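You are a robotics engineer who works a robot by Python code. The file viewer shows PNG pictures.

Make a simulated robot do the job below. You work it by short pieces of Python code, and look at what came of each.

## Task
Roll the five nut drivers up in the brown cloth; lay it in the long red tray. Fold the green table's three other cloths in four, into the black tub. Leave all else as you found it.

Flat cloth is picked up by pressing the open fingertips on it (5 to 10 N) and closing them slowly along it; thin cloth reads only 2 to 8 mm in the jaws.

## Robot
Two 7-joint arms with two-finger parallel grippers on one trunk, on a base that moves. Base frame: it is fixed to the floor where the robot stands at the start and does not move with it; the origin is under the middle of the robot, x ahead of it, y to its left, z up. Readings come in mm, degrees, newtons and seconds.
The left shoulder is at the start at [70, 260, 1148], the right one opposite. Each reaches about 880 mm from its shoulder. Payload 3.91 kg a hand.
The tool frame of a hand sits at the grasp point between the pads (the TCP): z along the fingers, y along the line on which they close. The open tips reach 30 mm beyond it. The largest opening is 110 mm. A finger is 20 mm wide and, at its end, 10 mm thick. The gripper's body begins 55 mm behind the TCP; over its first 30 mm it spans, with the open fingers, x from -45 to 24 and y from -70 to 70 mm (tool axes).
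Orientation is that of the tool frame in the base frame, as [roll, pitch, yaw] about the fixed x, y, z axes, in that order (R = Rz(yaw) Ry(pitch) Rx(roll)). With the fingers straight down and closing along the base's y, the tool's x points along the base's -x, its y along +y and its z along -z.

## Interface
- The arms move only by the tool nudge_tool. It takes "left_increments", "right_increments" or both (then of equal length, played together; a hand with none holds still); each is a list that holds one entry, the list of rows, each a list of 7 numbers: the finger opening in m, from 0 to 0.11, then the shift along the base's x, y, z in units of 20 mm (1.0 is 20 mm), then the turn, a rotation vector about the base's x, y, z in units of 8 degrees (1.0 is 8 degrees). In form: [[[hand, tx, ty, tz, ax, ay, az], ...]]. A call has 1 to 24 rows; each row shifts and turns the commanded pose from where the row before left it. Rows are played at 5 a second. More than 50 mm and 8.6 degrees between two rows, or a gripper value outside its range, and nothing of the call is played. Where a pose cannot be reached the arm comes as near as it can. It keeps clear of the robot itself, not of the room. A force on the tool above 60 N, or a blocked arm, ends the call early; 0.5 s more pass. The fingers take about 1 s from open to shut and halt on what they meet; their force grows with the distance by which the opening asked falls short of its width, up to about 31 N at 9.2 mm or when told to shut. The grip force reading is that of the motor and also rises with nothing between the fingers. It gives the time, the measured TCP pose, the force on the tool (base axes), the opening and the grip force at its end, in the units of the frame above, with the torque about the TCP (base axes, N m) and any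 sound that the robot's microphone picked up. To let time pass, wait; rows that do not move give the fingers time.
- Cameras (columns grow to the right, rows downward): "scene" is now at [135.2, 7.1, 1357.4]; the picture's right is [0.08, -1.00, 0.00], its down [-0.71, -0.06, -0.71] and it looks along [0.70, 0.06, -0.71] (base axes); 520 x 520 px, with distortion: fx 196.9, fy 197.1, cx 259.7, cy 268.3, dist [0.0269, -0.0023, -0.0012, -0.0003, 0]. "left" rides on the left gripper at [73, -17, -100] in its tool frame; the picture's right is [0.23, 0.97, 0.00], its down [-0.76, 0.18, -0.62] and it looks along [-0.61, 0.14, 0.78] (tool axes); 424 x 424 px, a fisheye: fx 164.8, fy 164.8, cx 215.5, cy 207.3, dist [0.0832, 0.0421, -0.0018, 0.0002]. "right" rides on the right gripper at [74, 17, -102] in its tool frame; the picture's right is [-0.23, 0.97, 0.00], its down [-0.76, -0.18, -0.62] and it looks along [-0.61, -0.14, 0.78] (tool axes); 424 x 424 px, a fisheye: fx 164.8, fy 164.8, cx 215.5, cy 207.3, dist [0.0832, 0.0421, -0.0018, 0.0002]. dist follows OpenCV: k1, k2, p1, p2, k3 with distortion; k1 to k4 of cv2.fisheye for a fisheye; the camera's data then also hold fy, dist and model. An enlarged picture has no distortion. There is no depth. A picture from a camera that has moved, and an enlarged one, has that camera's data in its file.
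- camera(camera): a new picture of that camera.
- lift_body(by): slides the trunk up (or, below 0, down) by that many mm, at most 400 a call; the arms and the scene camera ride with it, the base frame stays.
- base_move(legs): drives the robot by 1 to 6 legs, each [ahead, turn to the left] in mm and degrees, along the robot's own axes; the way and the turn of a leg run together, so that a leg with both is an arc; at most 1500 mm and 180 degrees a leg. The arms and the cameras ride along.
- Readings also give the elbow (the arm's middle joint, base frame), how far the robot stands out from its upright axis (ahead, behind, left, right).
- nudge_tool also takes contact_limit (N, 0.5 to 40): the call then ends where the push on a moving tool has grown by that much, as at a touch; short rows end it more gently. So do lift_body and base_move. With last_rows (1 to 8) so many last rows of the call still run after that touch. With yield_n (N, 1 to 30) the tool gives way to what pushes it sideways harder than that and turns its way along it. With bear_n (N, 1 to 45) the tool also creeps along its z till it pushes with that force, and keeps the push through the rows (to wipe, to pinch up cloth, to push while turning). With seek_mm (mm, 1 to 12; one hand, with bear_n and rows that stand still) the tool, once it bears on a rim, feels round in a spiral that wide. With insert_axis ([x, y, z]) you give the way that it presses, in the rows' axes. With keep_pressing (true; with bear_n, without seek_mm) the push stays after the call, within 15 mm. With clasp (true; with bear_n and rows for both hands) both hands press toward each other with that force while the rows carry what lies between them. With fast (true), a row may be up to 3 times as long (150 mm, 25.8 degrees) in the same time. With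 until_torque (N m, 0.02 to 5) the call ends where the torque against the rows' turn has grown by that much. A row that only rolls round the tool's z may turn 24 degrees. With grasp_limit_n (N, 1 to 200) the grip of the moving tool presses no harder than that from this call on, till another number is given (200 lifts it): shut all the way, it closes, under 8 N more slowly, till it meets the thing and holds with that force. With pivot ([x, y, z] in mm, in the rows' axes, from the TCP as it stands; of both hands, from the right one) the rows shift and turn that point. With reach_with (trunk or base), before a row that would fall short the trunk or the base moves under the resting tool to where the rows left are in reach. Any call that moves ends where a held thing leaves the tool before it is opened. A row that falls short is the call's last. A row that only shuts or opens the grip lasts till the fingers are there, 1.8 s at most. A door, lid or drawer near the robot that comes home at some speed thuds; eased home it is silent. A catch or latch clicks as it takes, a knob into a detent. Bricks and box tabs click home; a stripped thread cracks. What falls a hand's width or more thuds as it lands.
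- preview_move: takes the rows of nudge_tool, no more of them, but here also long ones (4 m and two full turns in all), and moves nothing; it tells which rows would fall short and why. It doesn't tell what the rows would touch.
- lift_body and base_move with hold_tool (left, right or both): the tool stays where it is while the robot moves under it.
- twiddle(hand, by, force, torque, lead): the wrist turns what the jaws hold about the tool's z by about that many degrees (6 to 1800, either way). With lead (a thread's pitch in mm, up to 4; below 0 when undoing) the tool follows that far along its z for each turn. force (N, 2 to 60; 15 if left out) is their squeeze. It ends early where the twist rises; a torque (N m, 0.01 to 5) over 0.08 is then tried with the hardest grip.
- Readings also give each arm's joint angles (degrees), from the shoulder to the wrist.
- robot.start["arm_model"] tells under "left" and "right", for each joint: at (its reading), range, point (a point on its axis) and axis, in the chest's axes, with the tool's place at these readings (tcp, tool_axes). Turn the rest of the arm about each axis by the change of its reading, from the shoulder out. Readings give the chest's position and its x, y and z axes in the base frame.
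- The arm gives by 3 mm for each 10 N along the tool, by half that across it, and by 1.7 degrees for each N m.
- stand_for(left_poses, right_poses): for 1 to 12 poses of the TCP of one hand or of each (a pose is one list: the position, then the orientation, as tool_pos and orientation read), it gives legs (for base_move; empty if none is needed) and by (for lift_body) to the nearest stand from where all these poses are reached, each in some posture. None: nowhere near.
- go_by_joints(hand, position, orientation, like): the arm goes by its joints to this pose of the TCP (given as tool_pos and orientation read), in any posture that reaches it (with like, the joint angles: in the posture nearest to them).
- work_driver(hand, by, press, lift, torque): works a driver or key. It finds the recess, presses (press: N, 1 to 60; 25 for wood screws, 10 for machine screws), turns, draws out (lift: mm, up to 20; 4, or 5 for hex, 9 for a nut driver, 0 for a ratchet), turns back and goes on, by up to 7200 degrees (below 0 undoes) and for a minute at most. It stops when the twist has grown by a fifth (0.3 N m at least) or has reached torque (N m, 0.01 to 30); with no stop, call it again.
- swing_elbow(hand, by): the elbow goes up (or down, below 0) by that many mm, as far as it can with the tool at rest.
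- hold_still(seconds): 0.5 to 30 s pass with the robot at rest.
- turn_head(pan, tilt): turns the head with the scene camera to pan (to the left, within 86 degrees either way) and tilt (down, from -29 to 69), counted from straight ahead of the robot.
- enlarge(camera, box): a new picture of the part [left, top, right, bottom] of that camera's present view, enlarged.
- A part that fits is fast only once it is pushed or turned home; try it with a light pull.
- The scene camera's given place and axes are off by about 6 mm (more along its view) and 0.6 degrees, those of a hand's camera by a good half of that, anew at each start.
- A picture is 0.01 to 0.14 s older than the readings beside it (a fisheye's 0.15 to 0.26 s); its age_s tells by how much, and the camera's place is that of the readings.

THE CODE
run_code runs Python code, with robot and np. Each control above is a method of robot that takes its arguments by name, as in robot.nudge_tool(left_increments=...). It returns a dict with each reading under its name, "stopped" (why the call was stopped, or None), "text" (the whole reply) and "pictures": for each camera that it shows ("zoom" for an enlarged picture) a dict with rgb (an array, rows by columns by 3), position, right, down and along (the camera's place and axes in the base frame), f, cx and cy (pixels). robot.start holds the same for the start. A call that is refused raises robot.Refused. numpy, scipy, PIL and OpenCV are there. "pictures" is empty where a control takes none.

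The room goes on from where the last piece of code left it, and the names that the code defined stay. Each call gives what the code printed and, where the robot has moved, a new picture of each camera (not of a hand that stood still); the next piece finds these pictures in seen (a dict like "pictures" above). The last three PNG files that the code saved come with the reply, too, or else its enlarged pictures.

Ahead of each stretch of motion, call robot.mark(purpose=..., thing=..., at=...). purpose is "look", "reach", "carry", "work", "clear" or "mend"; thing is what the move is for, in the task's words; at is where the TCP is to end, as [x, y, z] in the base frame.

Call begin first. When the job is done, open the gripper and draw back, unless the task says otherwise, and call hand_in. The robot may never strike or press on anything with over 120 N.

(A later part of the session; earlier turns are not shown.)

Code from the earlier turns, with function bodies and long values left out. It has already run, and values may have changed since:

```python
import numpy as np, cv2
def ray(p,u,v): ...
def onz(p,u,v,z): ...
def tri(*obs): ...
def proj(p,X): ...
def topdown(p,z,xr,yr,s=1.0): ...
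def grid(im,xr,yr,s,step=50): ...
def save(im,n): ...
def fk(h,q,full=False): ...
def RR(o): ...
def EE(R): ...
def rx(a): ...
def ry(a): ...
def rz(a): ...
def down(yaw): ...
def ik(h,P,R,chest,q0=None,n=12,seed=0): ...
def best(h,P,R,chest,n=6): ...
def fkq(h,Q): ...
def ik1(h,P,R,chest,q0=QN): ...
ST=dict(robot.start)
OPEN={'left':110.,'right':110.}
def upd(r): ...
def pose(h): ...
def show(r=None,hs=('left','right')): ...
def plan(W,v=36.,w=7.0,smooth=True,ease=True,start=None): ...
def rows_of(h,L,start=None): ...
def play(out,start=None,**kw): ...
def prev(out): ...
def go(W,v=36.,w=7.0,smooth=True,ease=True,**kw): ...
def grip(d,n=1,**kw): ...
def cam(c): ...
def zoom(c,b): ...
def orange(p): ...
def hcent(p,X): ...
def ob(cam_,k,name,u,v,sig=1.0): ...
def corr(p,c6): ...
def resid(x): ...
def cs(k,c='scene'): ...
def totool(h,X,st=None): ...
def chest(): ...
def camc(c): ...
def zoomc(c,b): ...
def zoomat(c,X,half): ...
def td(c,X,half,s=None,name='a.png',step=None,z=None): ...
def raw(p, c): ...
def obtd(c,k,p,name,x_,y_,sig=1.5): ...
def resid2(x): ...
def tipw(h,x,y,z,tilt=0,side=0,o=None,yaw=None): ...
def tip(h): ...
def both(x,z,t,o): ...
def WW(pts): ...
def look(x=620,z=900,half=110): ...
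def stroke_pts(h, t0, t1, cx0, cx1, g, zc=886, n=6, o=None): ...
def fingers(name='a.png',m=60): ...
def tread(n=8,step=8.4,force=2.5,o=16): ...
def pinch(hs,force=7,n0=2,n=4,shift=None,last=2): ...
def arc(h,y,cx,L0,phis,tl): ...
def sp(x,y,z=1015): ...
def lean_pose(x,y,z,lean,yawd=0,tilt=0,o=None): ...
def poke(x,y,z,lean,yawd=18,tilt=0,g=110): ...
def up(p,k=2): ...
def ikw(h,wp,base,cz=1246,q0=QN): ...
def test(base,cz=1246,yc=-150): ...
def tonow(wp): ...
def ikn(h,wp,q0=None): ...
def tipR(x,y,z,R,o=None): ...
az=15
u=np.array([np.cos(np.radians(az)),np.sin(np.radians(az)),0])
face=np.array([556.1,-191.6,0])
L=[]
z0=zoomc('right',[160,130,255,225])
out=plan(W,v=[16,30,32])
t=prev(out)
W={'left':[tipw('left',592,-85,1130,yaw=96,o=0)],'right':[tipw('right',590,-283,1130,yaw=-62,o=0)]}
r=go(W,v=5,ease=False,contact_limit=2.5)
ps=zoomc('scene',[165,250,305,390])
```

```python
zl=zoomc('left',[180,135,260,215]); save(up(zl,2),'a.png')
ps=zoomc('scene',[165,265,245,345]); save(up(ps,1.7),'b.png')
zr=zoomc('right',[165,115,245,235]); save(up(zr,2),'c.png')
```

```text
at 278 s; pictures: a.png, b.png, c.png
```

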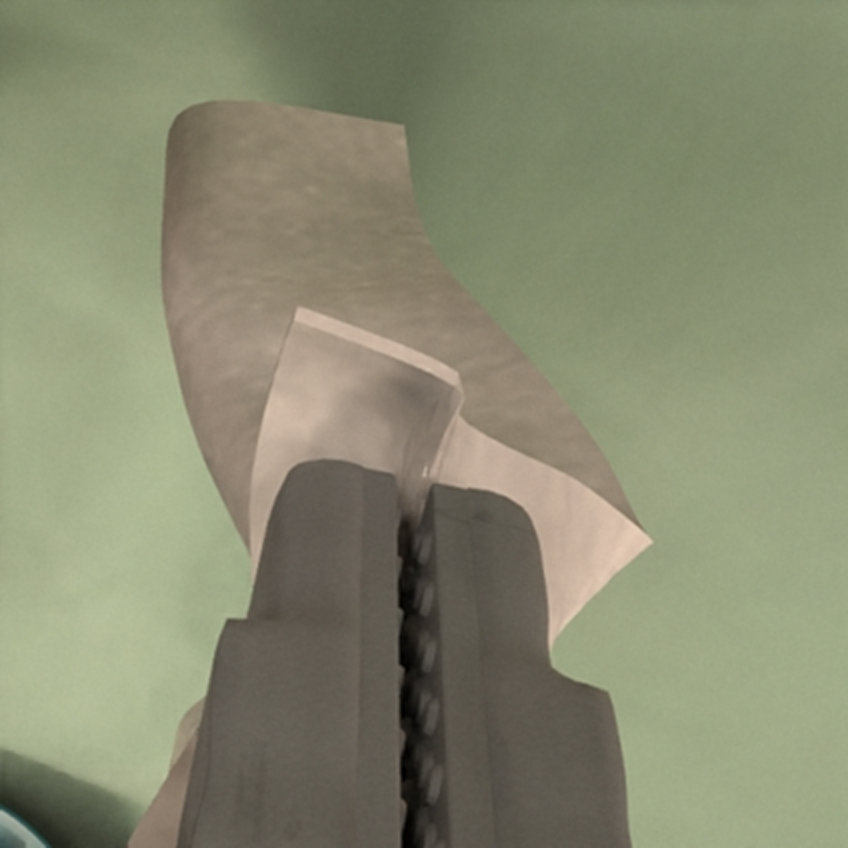

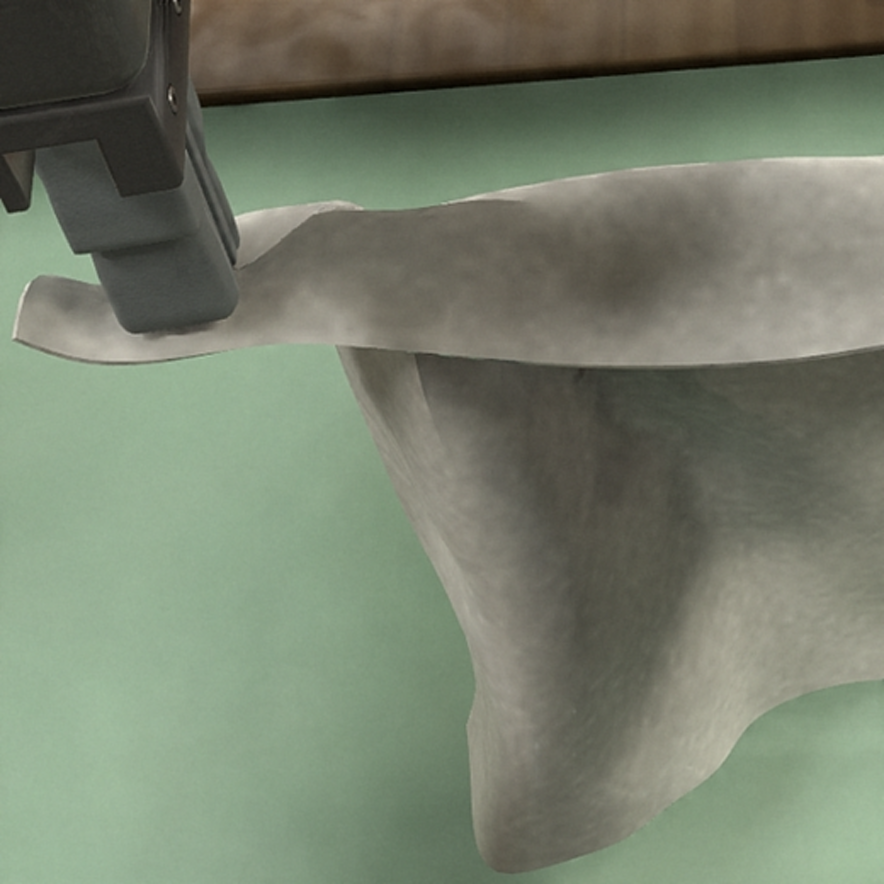

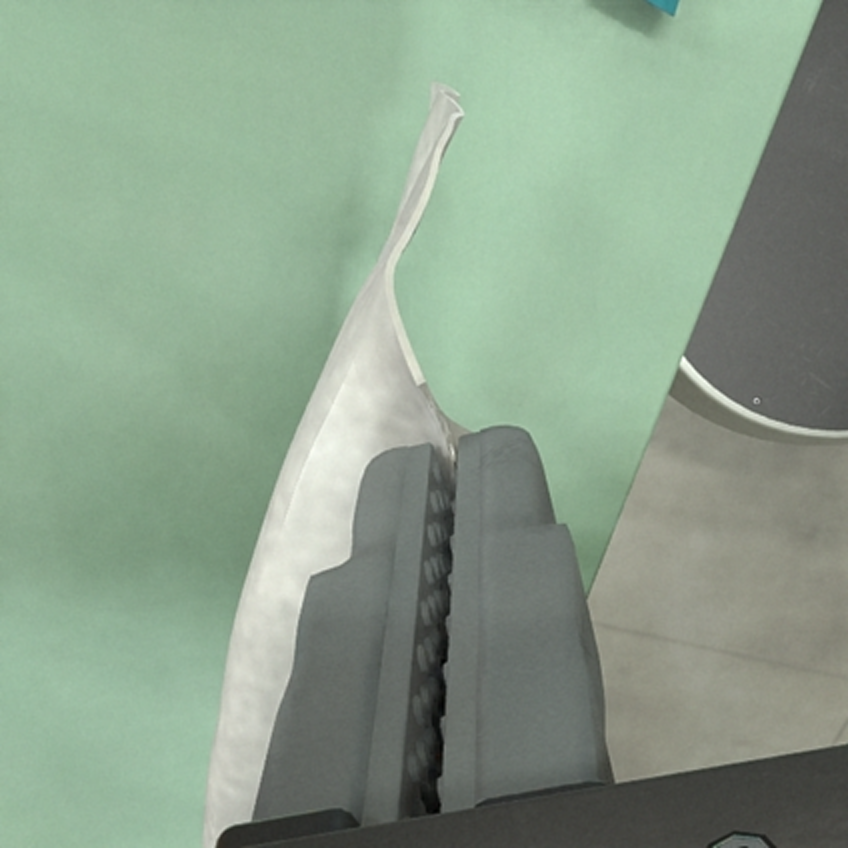

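```python
pf,e=tri((ps,505/1.7,872/1.7),(zl,185/2,106/2)); print('fold',pf,e)
for z in (900,915,930,945): print(z,'A',onz(zl,405/2,125/2,z).round())
for z in (1130,1120,1110,1100): print(z,'kink',onz(zl,652/2,540/2,z).round())
print('B',tri((ps,14/1.7,338/1.7),(zl,297/2,308/2)))
p2=zoomc('scene',[220,265,300,345]); save(up(p2,1.7),'a.png')
for z in (900,915,930,945): print(z,'D',onz(zr,433/2,85/2,z).round())
```

```text
fold [ 560.8 -115.1  926.5] [1.1, 1.1]
900 A [ 606. -111.  900.]
915 A [ 604. -106.  915.]
930 A [ 602. -102.  930.]
945 A [600. -98. 945.]
1130 kink [ 613.  -74. 1130.]
1120 kink [ 617.  -79. 1120.]
1110 kink [ 621.  -84. 1110.]
1100 kink [ 625.  -88. 1100.]
B (array([ 574.8,  -61.5, 1134.7]), [0.5, 0.5])
900 D [ 605. -292.  900.]
915 D [ 606. -295.  915.]
930 D [ 606. -298.  930.]
945 D [ 606. -301.  945.]
at 278 s; pictures: a.png
```

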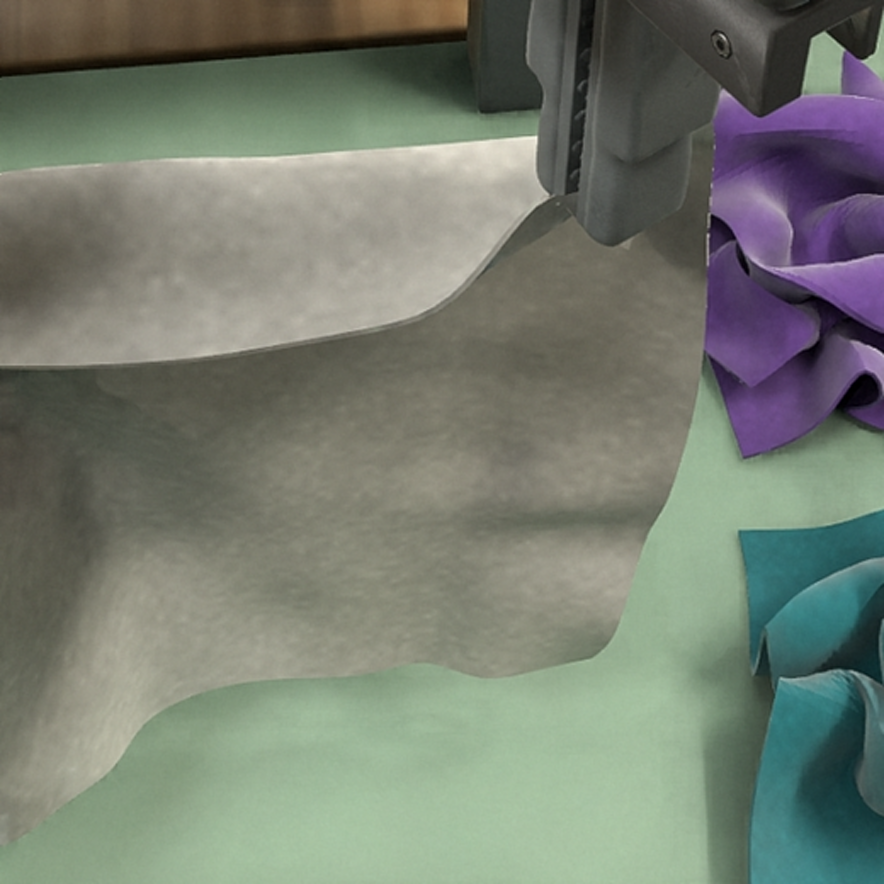

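```python
def two(x,yc,z,d=197,yl=96,yr=-62,o=0,dx=0,tilt=0):
    return tipw('left',x+dx,yc+d/2,z,yaw=yl,o=o,tilt=tilt),tipw('right',x-dx,yc-d/2,z,yaw=yr,o=o,tilt=tilt)
def W2(L): return {'left':[a for a,b in L],'right':[b for a,b in L]}
W=W2([two(598,-158,1098),two(690,-178,1040),two(752,-192,962)])
out=plan(W,v=22); t=prev(out); print(t)
if 'every row' in t:
    robot.mark(purpose='work',thing='white cloth',at=[752,-93,992])
    r=play(out); show(r); print(tip('left'),tip('right'))
    ps,_=td('scene',[670,-190,884],160,name='a.png'); save(up(ps,1.6),'b.png'); fingers('c.png',120)
```

```text
every row is in reach
  left pos [752.2, -93.1, 992.1] ori [-179.7, 0.2, 96.2] F [-0.3, 0.0, 0.2] gap 1.9 grip 31.0 q [111, 23, -125, 99, -60, 15, 91]
  right pos [751.3, -289.8, 992.4] ori [-179.8, 0.1, -62.0] F [-0.1, 0.2, 0.0] gap 2.4 grip 30.6 q [106, -11, -124, 67, -59, 29, 41]
  | left joints allow a turn about the tool's z of: [270.0, -80.0]
  | right joints allow a turn about the tool's z of: [140.0, -230.0]
[752.1 -93.2 962.1] [ 751.4 -289.7  962.4]
at 281 s; pictures: scene, right, left, a.png, b.png, c.png
```

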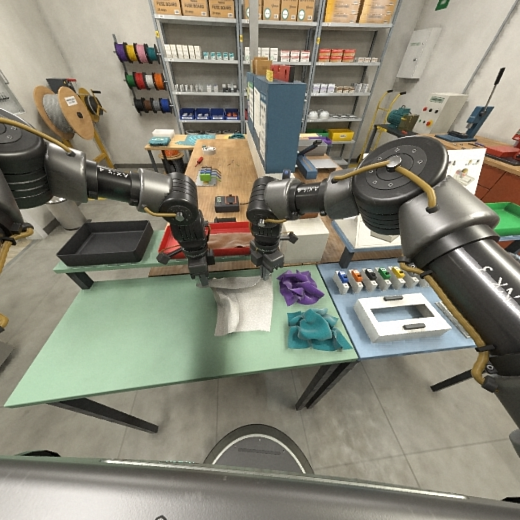

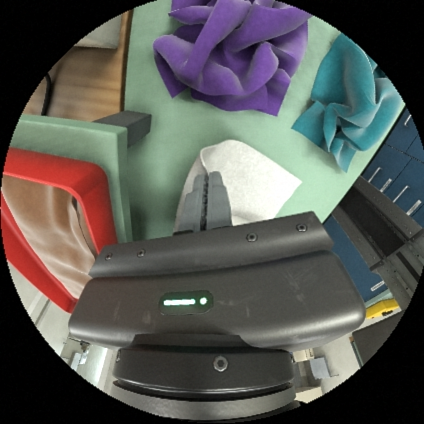

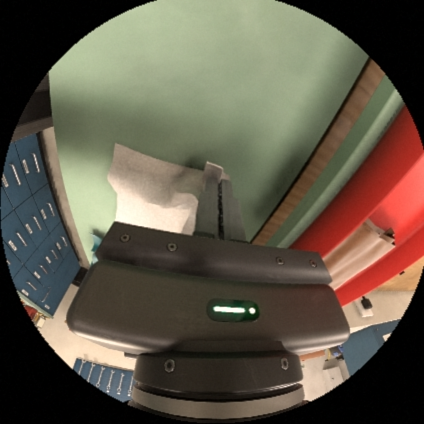

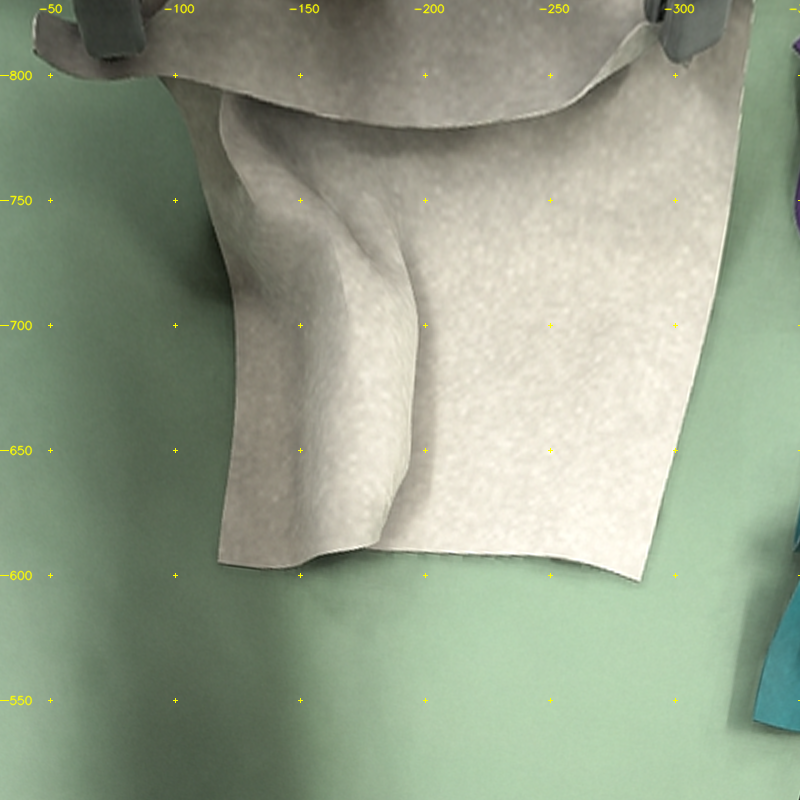

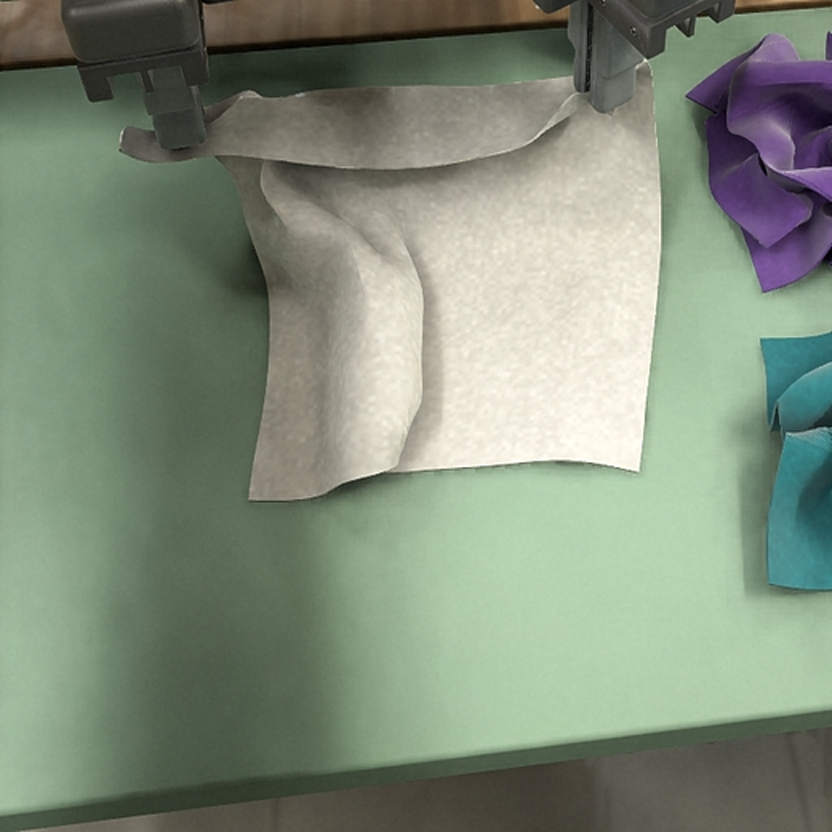

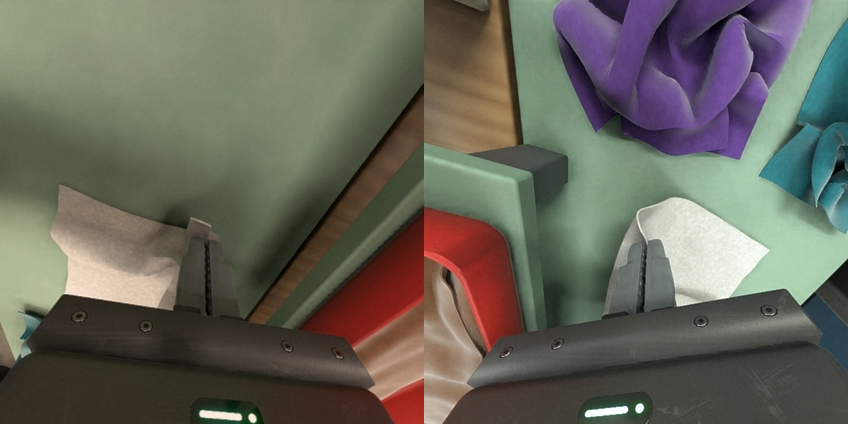

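```python
def two(x,yc,z,d=197,yl=96,yr=-62,o=0,dx=0,tilt=0,sl=0,sr=0):
    return tipw('left',x+dx,yc+d/2,z,yaw=yl,o=o,tilt=tilt,side=sl),tipw('right',x-dx,yc-d/2,z,yaw=yr,o=o,tilt=tilt,side=sr)
W=W2([two(700,-185,1040,yl=104,sl=-12,sr=8),two(610,-175,1120,yl=108,sl=-24,sr=15,d=199)])
out=plan(W,v=32); t=prev(out); print(t)
if 'every row' in t:
    robot.mark(purpose='mend',thing='white cloth',at=[610,-88,1147])
    r=play(out); show(r); print(tip('left'),tip('right'))
    ps=zoomc('scene',[165,250,305,390]); save(up(ps,1.7),'a.png'); fingers('b.png',100)
```

```text
every row is in reach
  left pos [611.1, -87.4, 1147.2] ori [172.5, -22.9, 109.2] F [-0.2, -0.3, 0.4] gap 1.9 grip 31.4 q [136, 8, -120, 122, -72, 38, 126]
  right pos [610.5, -282.7, 1149.2] ori [-173.0, 13.1, -61.2] F [0.6, 0.5, -0.4] gap 2.4 grip 31.1 q [120, 11, -100, 109, -59, 27, 66]
  | left joints allow a turn about the tool's z of: [300.0, -40.0]
  | right joints allow a turn about the tool's z of: [110.0, -250.0]
[ 611.   -75.2 1119.8] [ 610.5 -275.  1120.2]
at 284 s; pictures: scene, right, left, a.png, b.png
```

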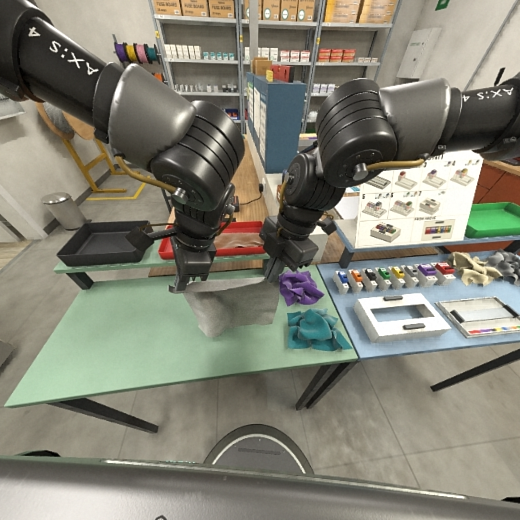

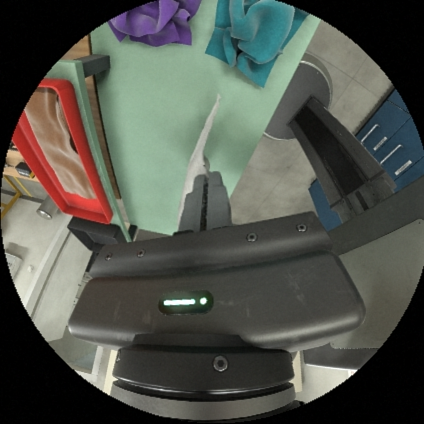

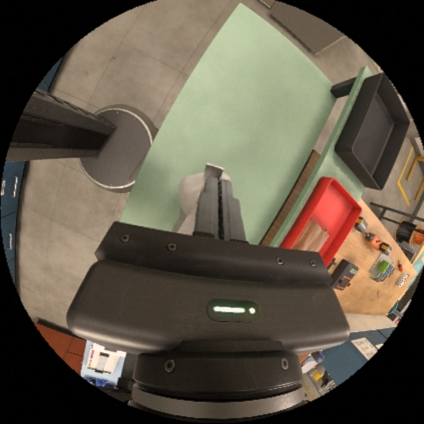

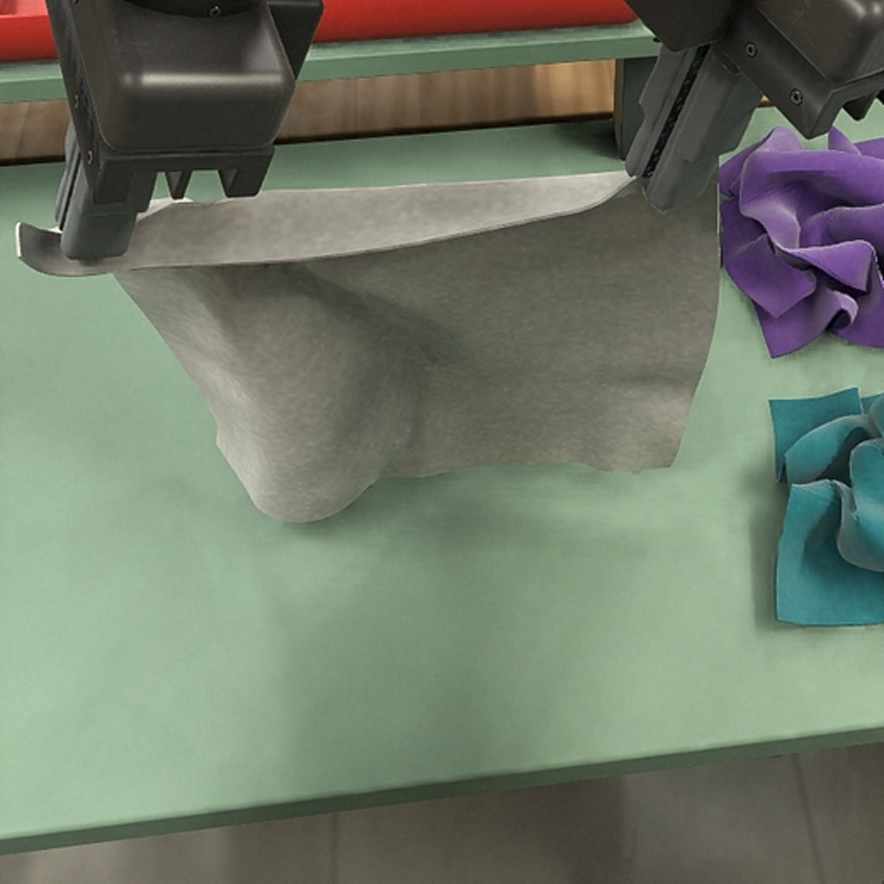

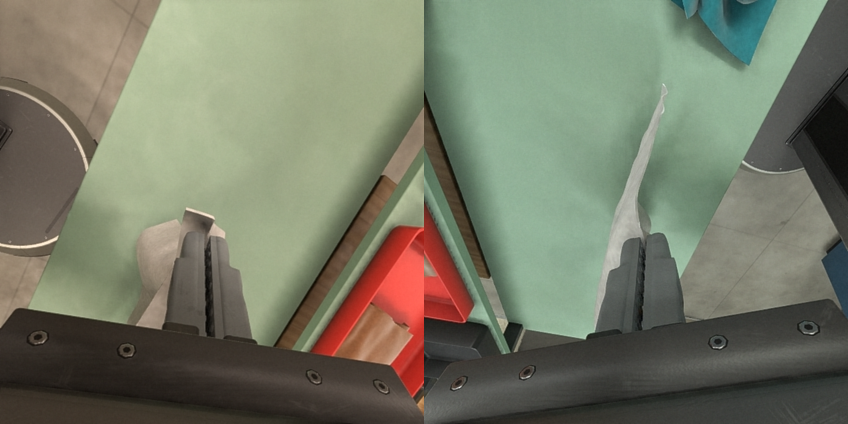

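```python
zl=zoomc('left',[175,150,255,230]); p2=zoomc('scene',[175,280,245,350]); save(np.hstack([up(zl,1.8),cv2.resize(p2['rgb'],(763,763),interpolation=cv2.INTER_CUBIC)]),'a.png')
for z in (895,910,925): print(z,'A',onz(ps,217/1.7,440/1.7,z).round(),'bulge',onz(ps,300/1.7,521/1.7,z).round(),'D',onz(ps,670/1.7,466/1.7,z).round(),'mid',onz(ps,500/1.7,465/1.7,z).round())
```

```text
895 A [661. -72. 895.] bulge [ 612. -114.  895.] D [ 619. -294.  895.] mid [ 630. -211.  895.]
910 A [651. -75. 910.] bulge [ 604. -117.  910.] D [ 611. -292.  910.] mid [ 621. -211.  910.]
925 A [642. -79. 925.] bulge [ 596. -120.  925.] D [ 603. -290.  925.] mid [ 613. -211.  925.]
at 287 s; pictures: a.png
```

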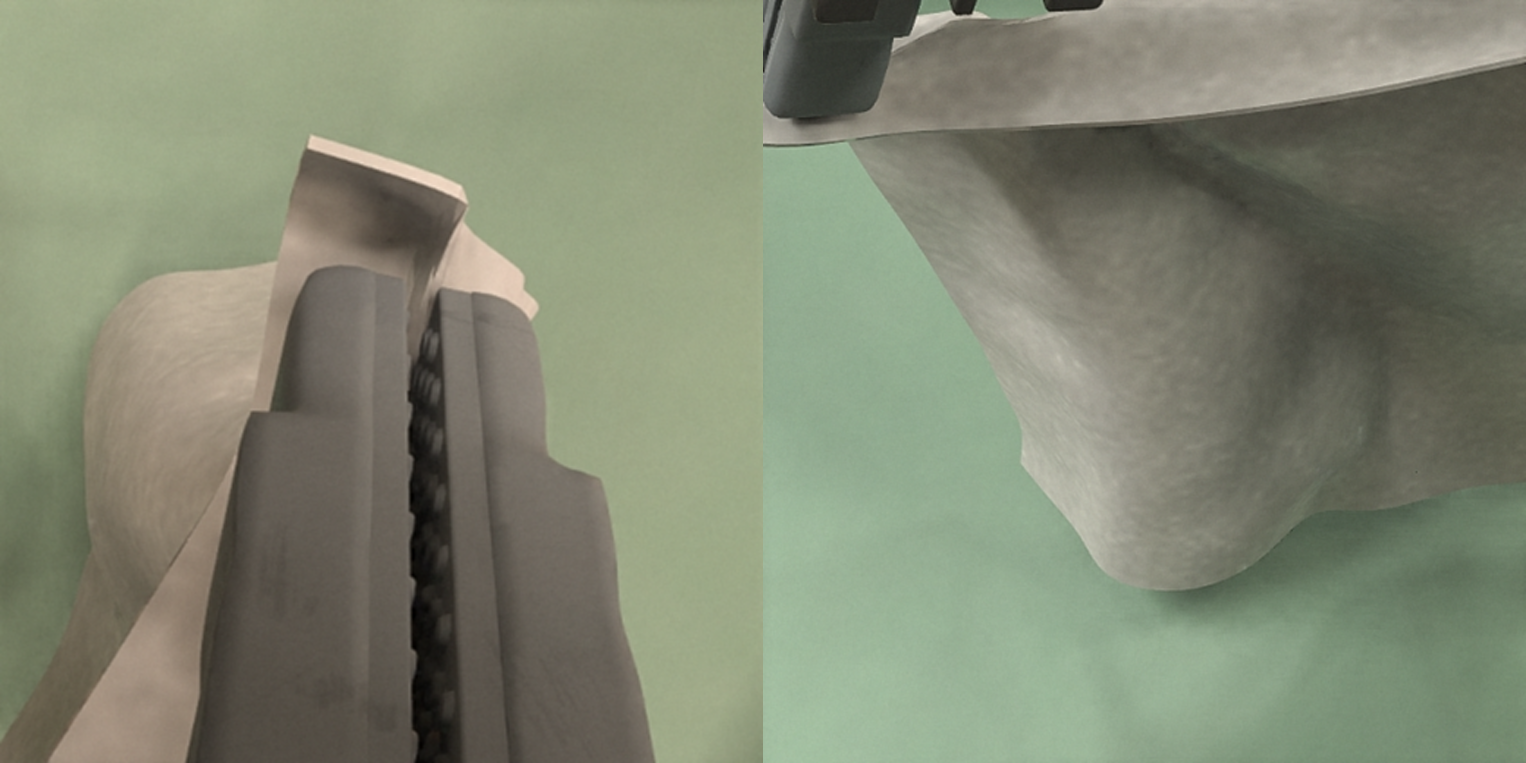

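```python
W=W2([two(600,-177,1096,yl=112,sl=-29,sr=15,d=199),two(690,-180,1035,yl=116,sl=-29,sr=13,d=199),two(755,-183,960,yl=118,sl=-26,sr=10,d=198)])
out=plan(W,v=24); t=prev(out); print(t)
if 'every row' in t:
    robot.mark(purpose='work',thing='white cloth',at=[755,-97,987])
    r=play(out); show(r); print(tip('left'),tip('right'))
    ps,_=td('scene',[670,-190,884],160,name='a.png'); save(up(ps,1.6),'b.png'); fingers('c.png',120)
```

```text
every row is in reach
  left pos [754.3, -97.0, 987.0] ori [166.7, -22.5, 120.8] F [-0.4, -0.1, 0.2] gap 1.9 grip 31.4 q [112, 0, -139, 87, -69, 25, 116]
  right pos [754.7, -287.4, 989.6] ori [-175.0, 8.8, -61.5] F [0.3, 0.3, 0.1] gap 2.4 grip 30.9 q [104, -4, -119, 70, -54, 27, 40]
  | left joints allow a turn about the tool's z of: [290.0, -60.0]
  | right joints allow a turn about the tool's z of: [150.0, -150.0]
[754.5 -83.9 960. ] [ 754.8 -282.1  960.1]
at 290 s; pictures: scene, right, left, a.png, b.png, c.png
```

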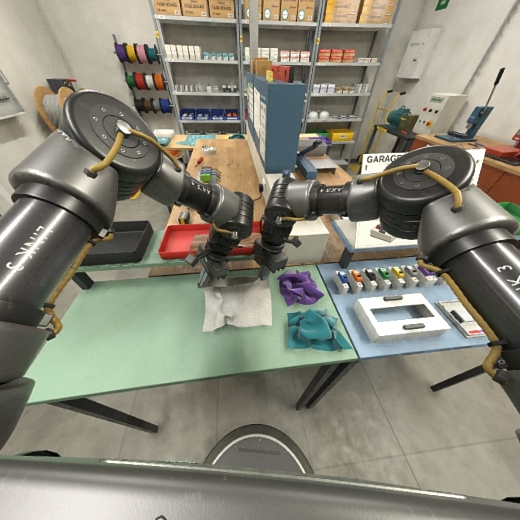

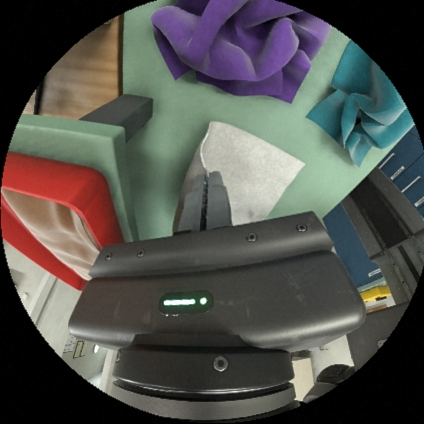

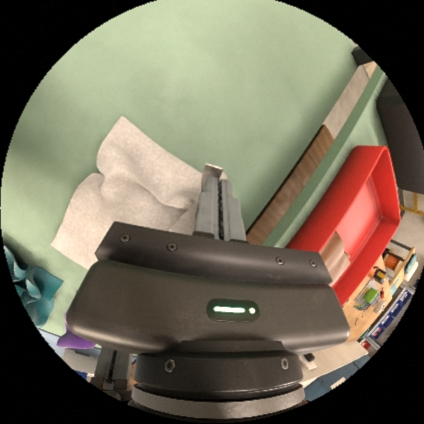

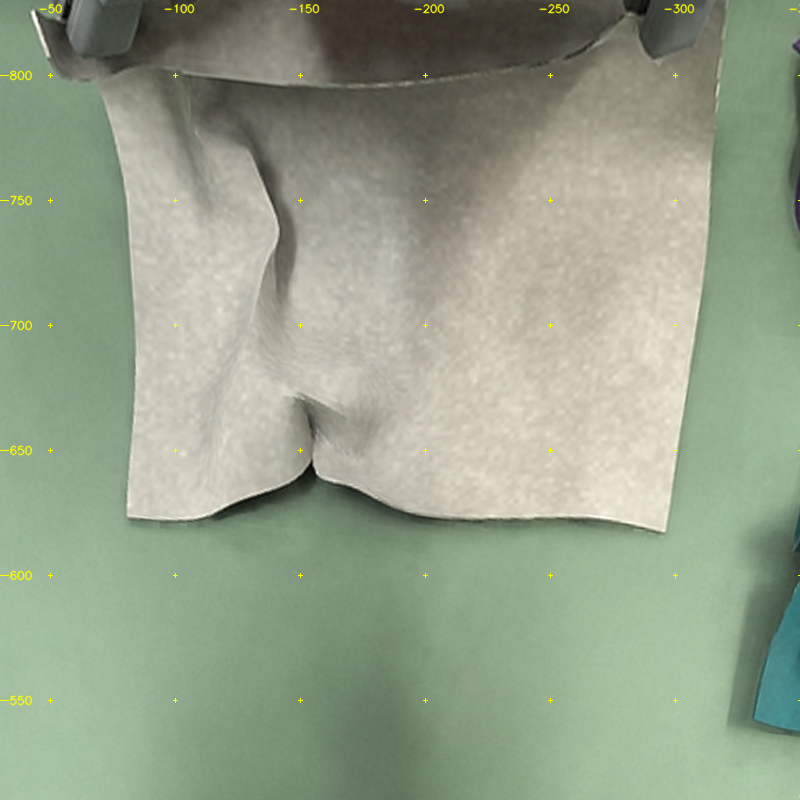

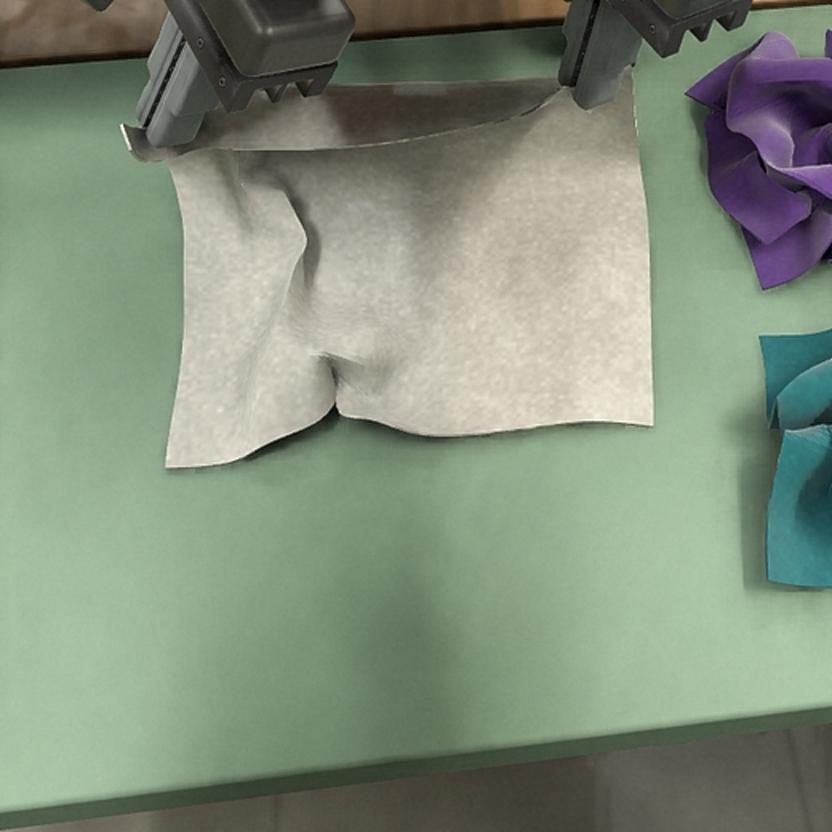

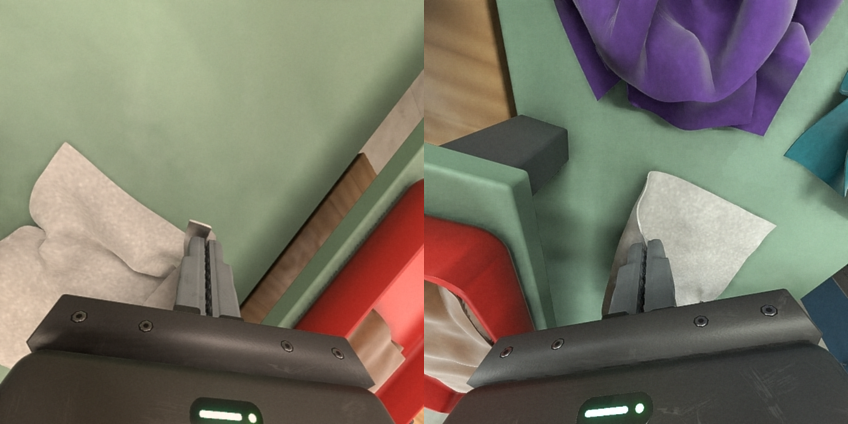

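```python
W=W2([two(715,-186,962,yl=116,sl=-18,sr=7,d=196,yr=-58),two(668,-188,938,yl=113,sl=-7,sr=3,d=188,yr=-53),two(644,-188.5,903,yl=110,sl=0,sr=0,d=178,yr=-50,dx=1)])
out=plan(W,v=18); t=prev(out); print(t)
if 'every row' in t:
    robot.mark(purpose='work',thing='white cloth',at=[645,-100,933])
    r=play(out); show(r); print(tip('left'),tip('right'))
    ps,_=td('scene',[670,-190,884],160,name='a.png')
    pl,il=td('left',[650,-95,882],70,name=None,s=5); pr,ir=td('right',[650,-280,882],70,name=None,s=5); save(np.hstack([il,ir]),'b.png'); fingers('c.png',100)
```

```text
every row is in reach
  left pos [645.1, -99.9, 933.4] ori [-179.8, -0.1, 109.8] F [-0.5, 0.0, 0.4] gap 1.9 grip 30.5 q [106, 21, -126, 120, -56, -1, 124]
  right pos [643.8, -277.4, 932.7] ori [179.6, 0.1, -50.0] F [0.6, 0.0, 0.2] gap 2.4 grip 31.0 q [103, -6, -120, 94, -57, 11, 48]
  | left joints allow a turn about the tool's z of: [300.0, -50.0]
  | right joints allow a turn about the tool's z of: [130.0, -230.0]
[645.  -99.9 903.4] [ 643.6 -277.5  902.7]
at 292 s; pictures: scene, right, left, a.png, b.png, c.png
```

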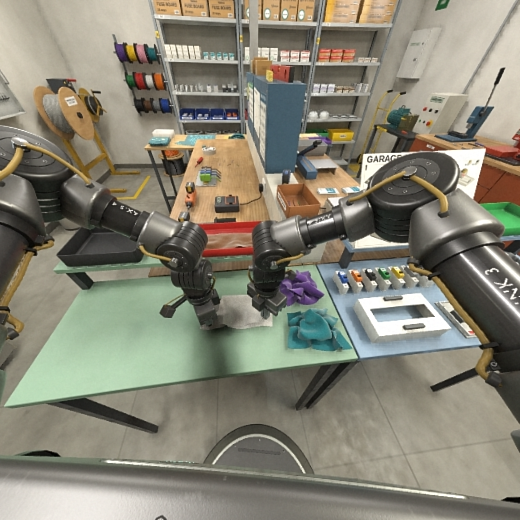

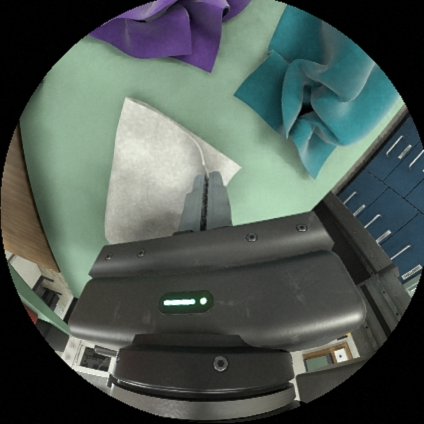

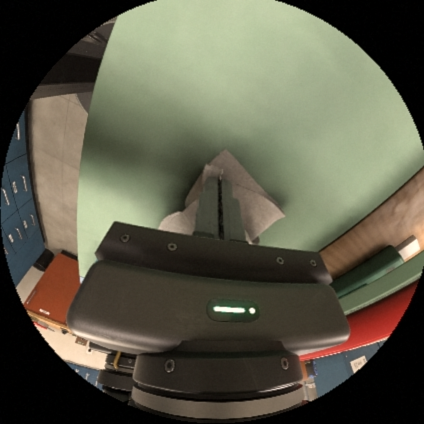

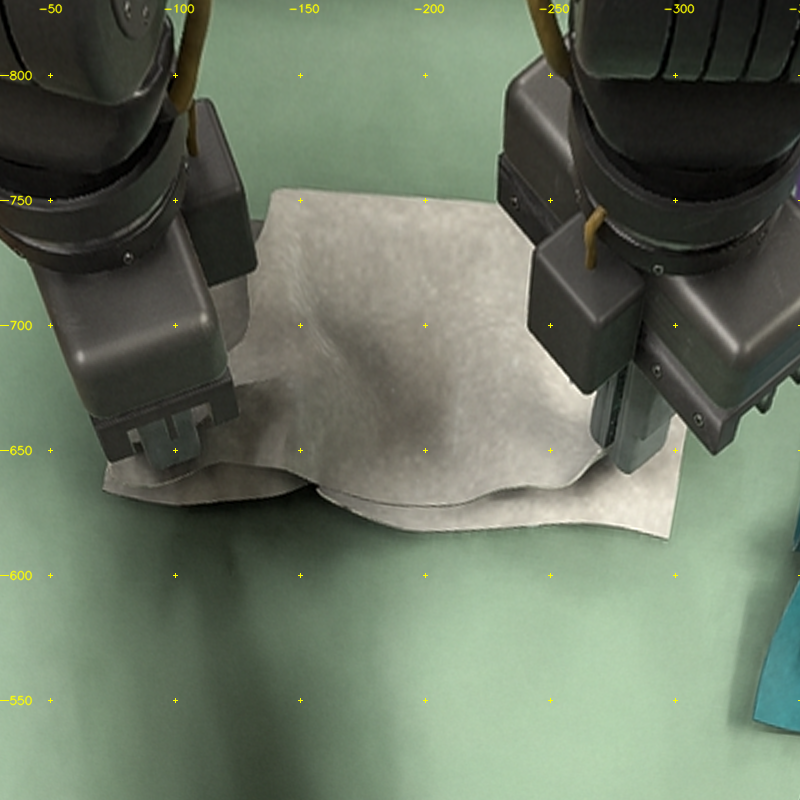

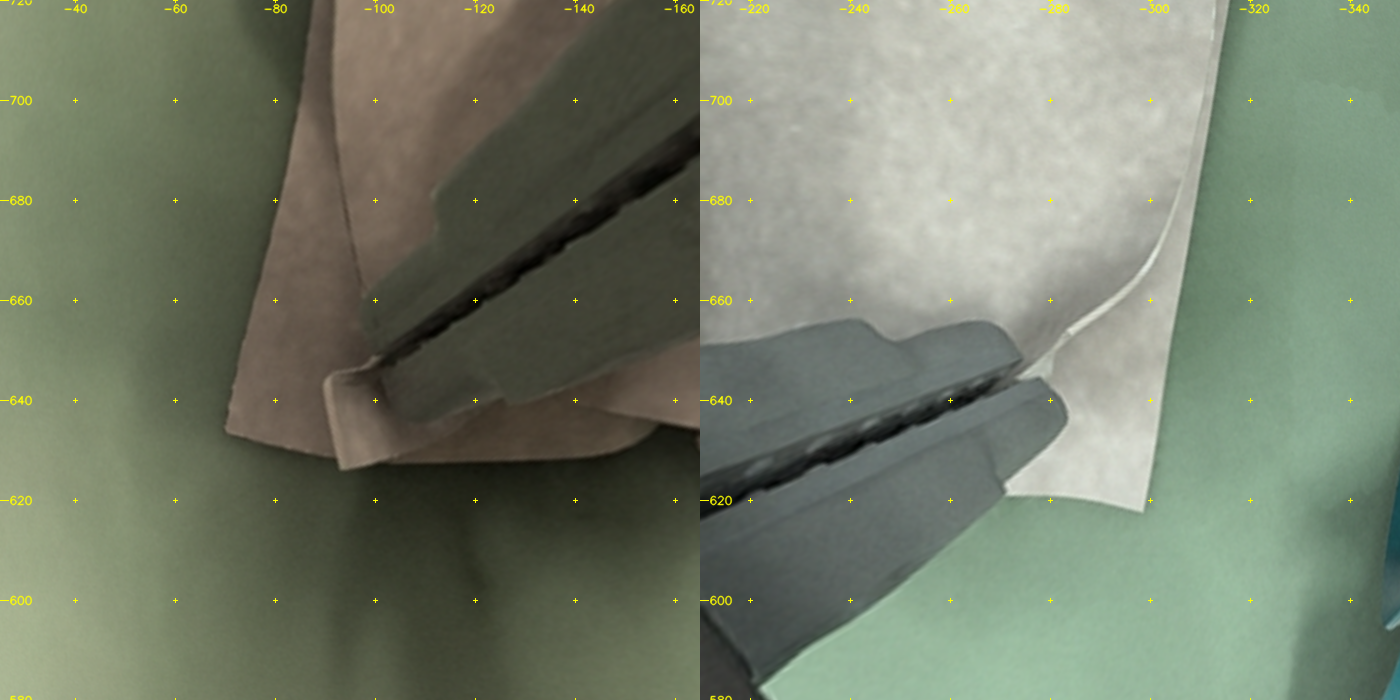

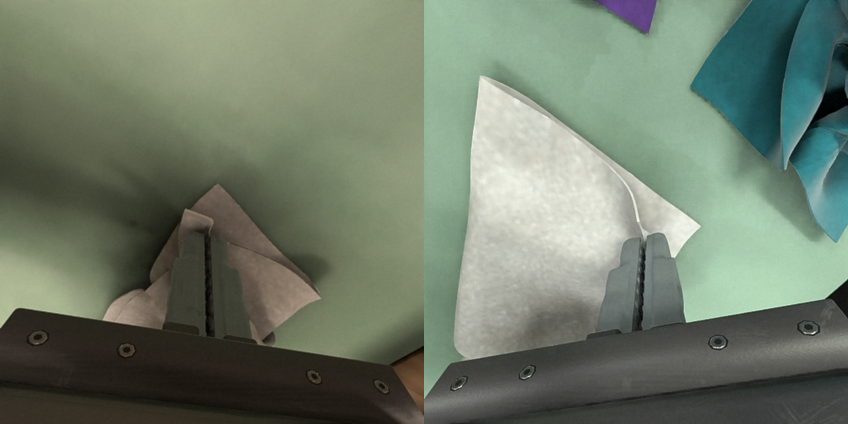

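```python
W={'left':[tipw('left',647.5,-93,885,yaw=102,o=0)],'right':[tipw('right',641,-281.5,885,yaw=-54,o=0)]}
r=go(W,v=10); show(r)
def rowsh(o,d): return [o/1000]+[float(a)/20 for a in d]+[0,0,0]
seq=[(0,0),(0,0),(0,2),(0,2),(9,1.5),(18,1.5),(27,1.5),(27,0)]
kw={'left_increments':[[rowsh(o,[0.1*s,s*0.75,0]) for o,s in seq]],'right_increments':[[rowsh(o*1.1,[-0.1*s,-s*0.75,0]) for o,s in seq]]}
t0=ST['clock']; r=upd(robot.nudge_tool(**kw,bear_n=4)); OPEN['left']=27; OPEN['right']=30; show(r); print(tip('left'),tip('right'),ST['clock']-t0)
ps,_=td('scene',[670,-190,884],160,name='a.png')
pl,il=td('left',[670,-105,884],70,name=None,s=5); pr,ir=td('right',[670,-280,884],70,name=None,s=5); save(np.hstack([il,ir]),'b.png'); fingers('c.png',100)
```

```text
left pos [647.8, -92.9, 915.1] ori [179.9, 0.0, 102.3] F [-0.3, -0.1, 0.6] gap 1.9 grip 30.4 q [102, 24, -124, 119, -59, -3, 114]
  right pos [640.5, -281.1, 915.2] ori [-180.0, 0.0, -54.0] F [0.3, 0.4, 0.0] gap 2.4 grip 31.1 q [101, -5, -121, 94, -57, 8, 52]
  | left joints allow a turn about the tool's z of: [290.0, -60.0]
  | right joints allow a turn about the tool's z of: [130.0, -230.0]
  left pos [648.9, -86.3, 914.0] ori [179.8, 0.1, 102.3] F [-0.5, -0.6, 1.3] gap 27.1 grip 0.0 q [102, 25, -124, 119, -59, -4, 113]
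  right pos [640.2, -287.5, 913.5] ori [-179.8, 0.1, -53.9] F [0.3, 0.3, 0.2] gap 29.5 grip 0.2 q [101, -4, -121, 95, -56, 8, 51]
  | left joints allow a turn about the tool's z of: [290.0, -60.0]
  | right joints allow a turn about the tool's z of: [130.0, -230.0]
[649.  -86.3 884. ] [ 640.3 -287.4  883.5] 2.099999999999966
at 295 s; pictures: scene, right, left, a.png, b.png, c.png
```

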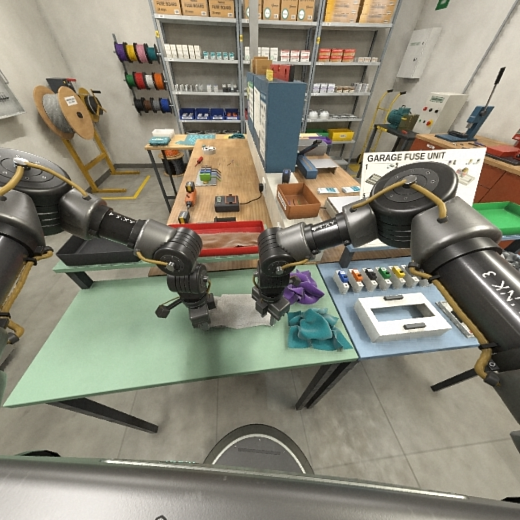

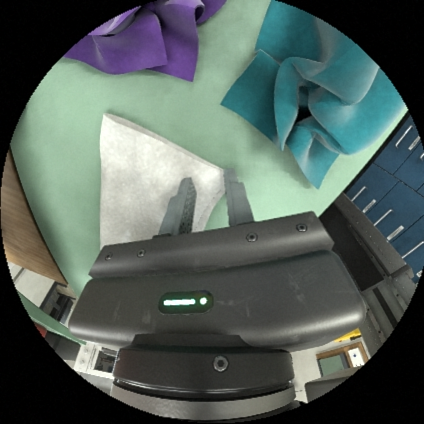

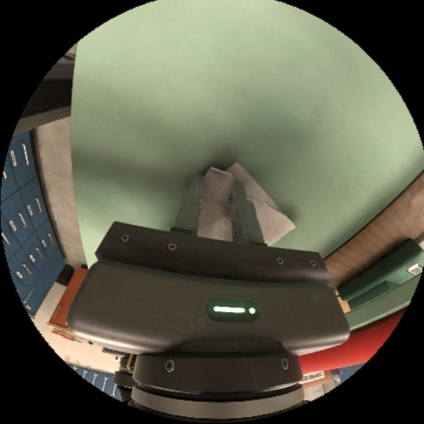

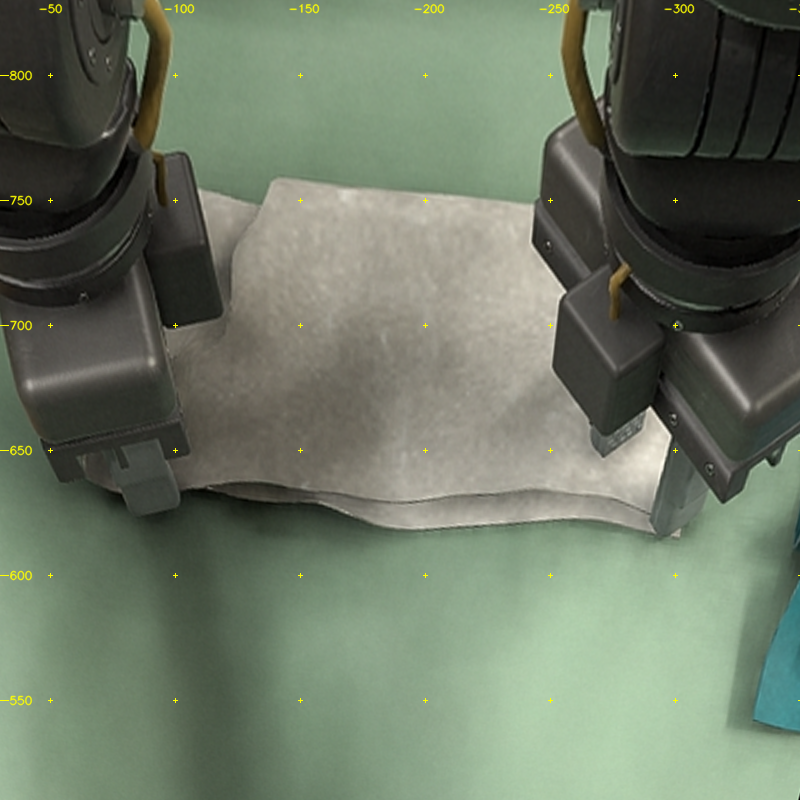

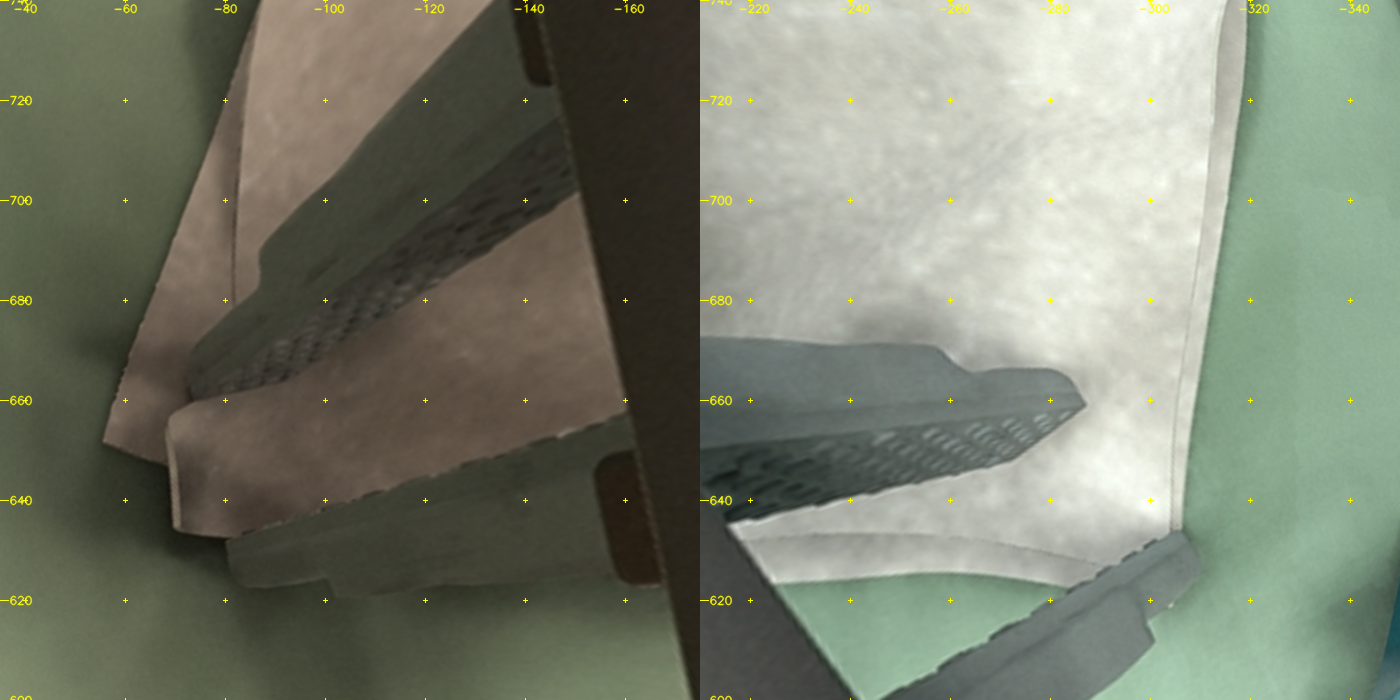

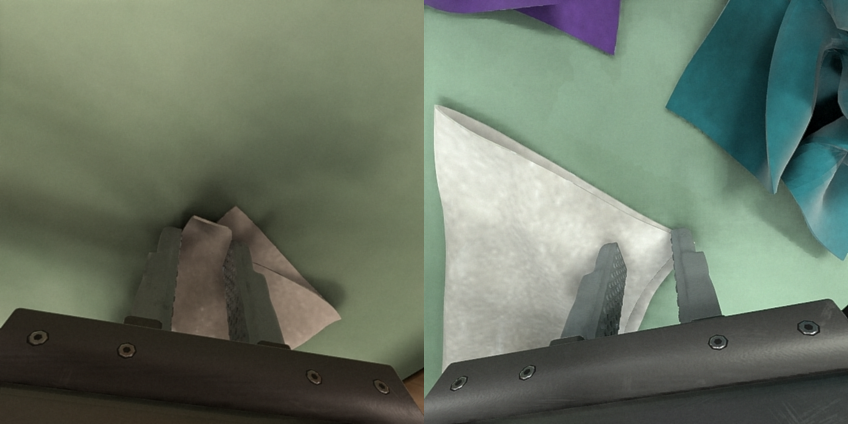

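```python
W={'left':[tipw('left',649,-86,910,yaw=102,o=29),tipw('left',665,-130,960,yaw=50,o=34),tipw('left',688,-190,950,yaw=-5,o=36)],
   'right':[tipw('right',640,-288,910,yaw=-54,o=32),tipw('right',595,-390,990,yaw=-75,o=32),tipw('right',545,-490,975,yaw=-90,o=32)]}
out=plan(W,v=[16,34,34],w=8); t=prev(out); print(t,len(out['left']))
if 'every row' in t:
    robot.mark(purpose='reach',thing='white cloth',at=[688,-190,980])
    r=play(out); show(r); print(tip('left'),tip('right'))
    ps,_=td('scene',[690,-190,884],150,name='a.png'); pl,_=td('left',[690,-190,884],150,name='b.png'); save(up(ps,1.6),'c.png')
```

```text
every row is in reach 17
  left pos [687.3, -190.1, 979.6] ori [-179.6, 0.1, -5.1] F [-0.4, 0.2, 0.3] gap 36.0 grip 0.0 q [111, 9, -124, 104, -55, 13, 9]
  right pos [544.4, -490.9, 1005.1] ori [-179.8, 0.1, -89.9] F [0.3, 0.5, 0.1] gap 32.4 grip 0.0 q [113, 31, -119, 130, -64, 4, 83]
  | left joints allow a turn about the tool's z of: [190.0, -170.0]
  | right joints allow a turn about the tool's z of: [80.0, -250.0]
[ 687.3 -189.9  949.6] [ 544.5 -490.8  975.1]
at 299 s; pictures: scene, right, left, a.png, b.png, c.png
```

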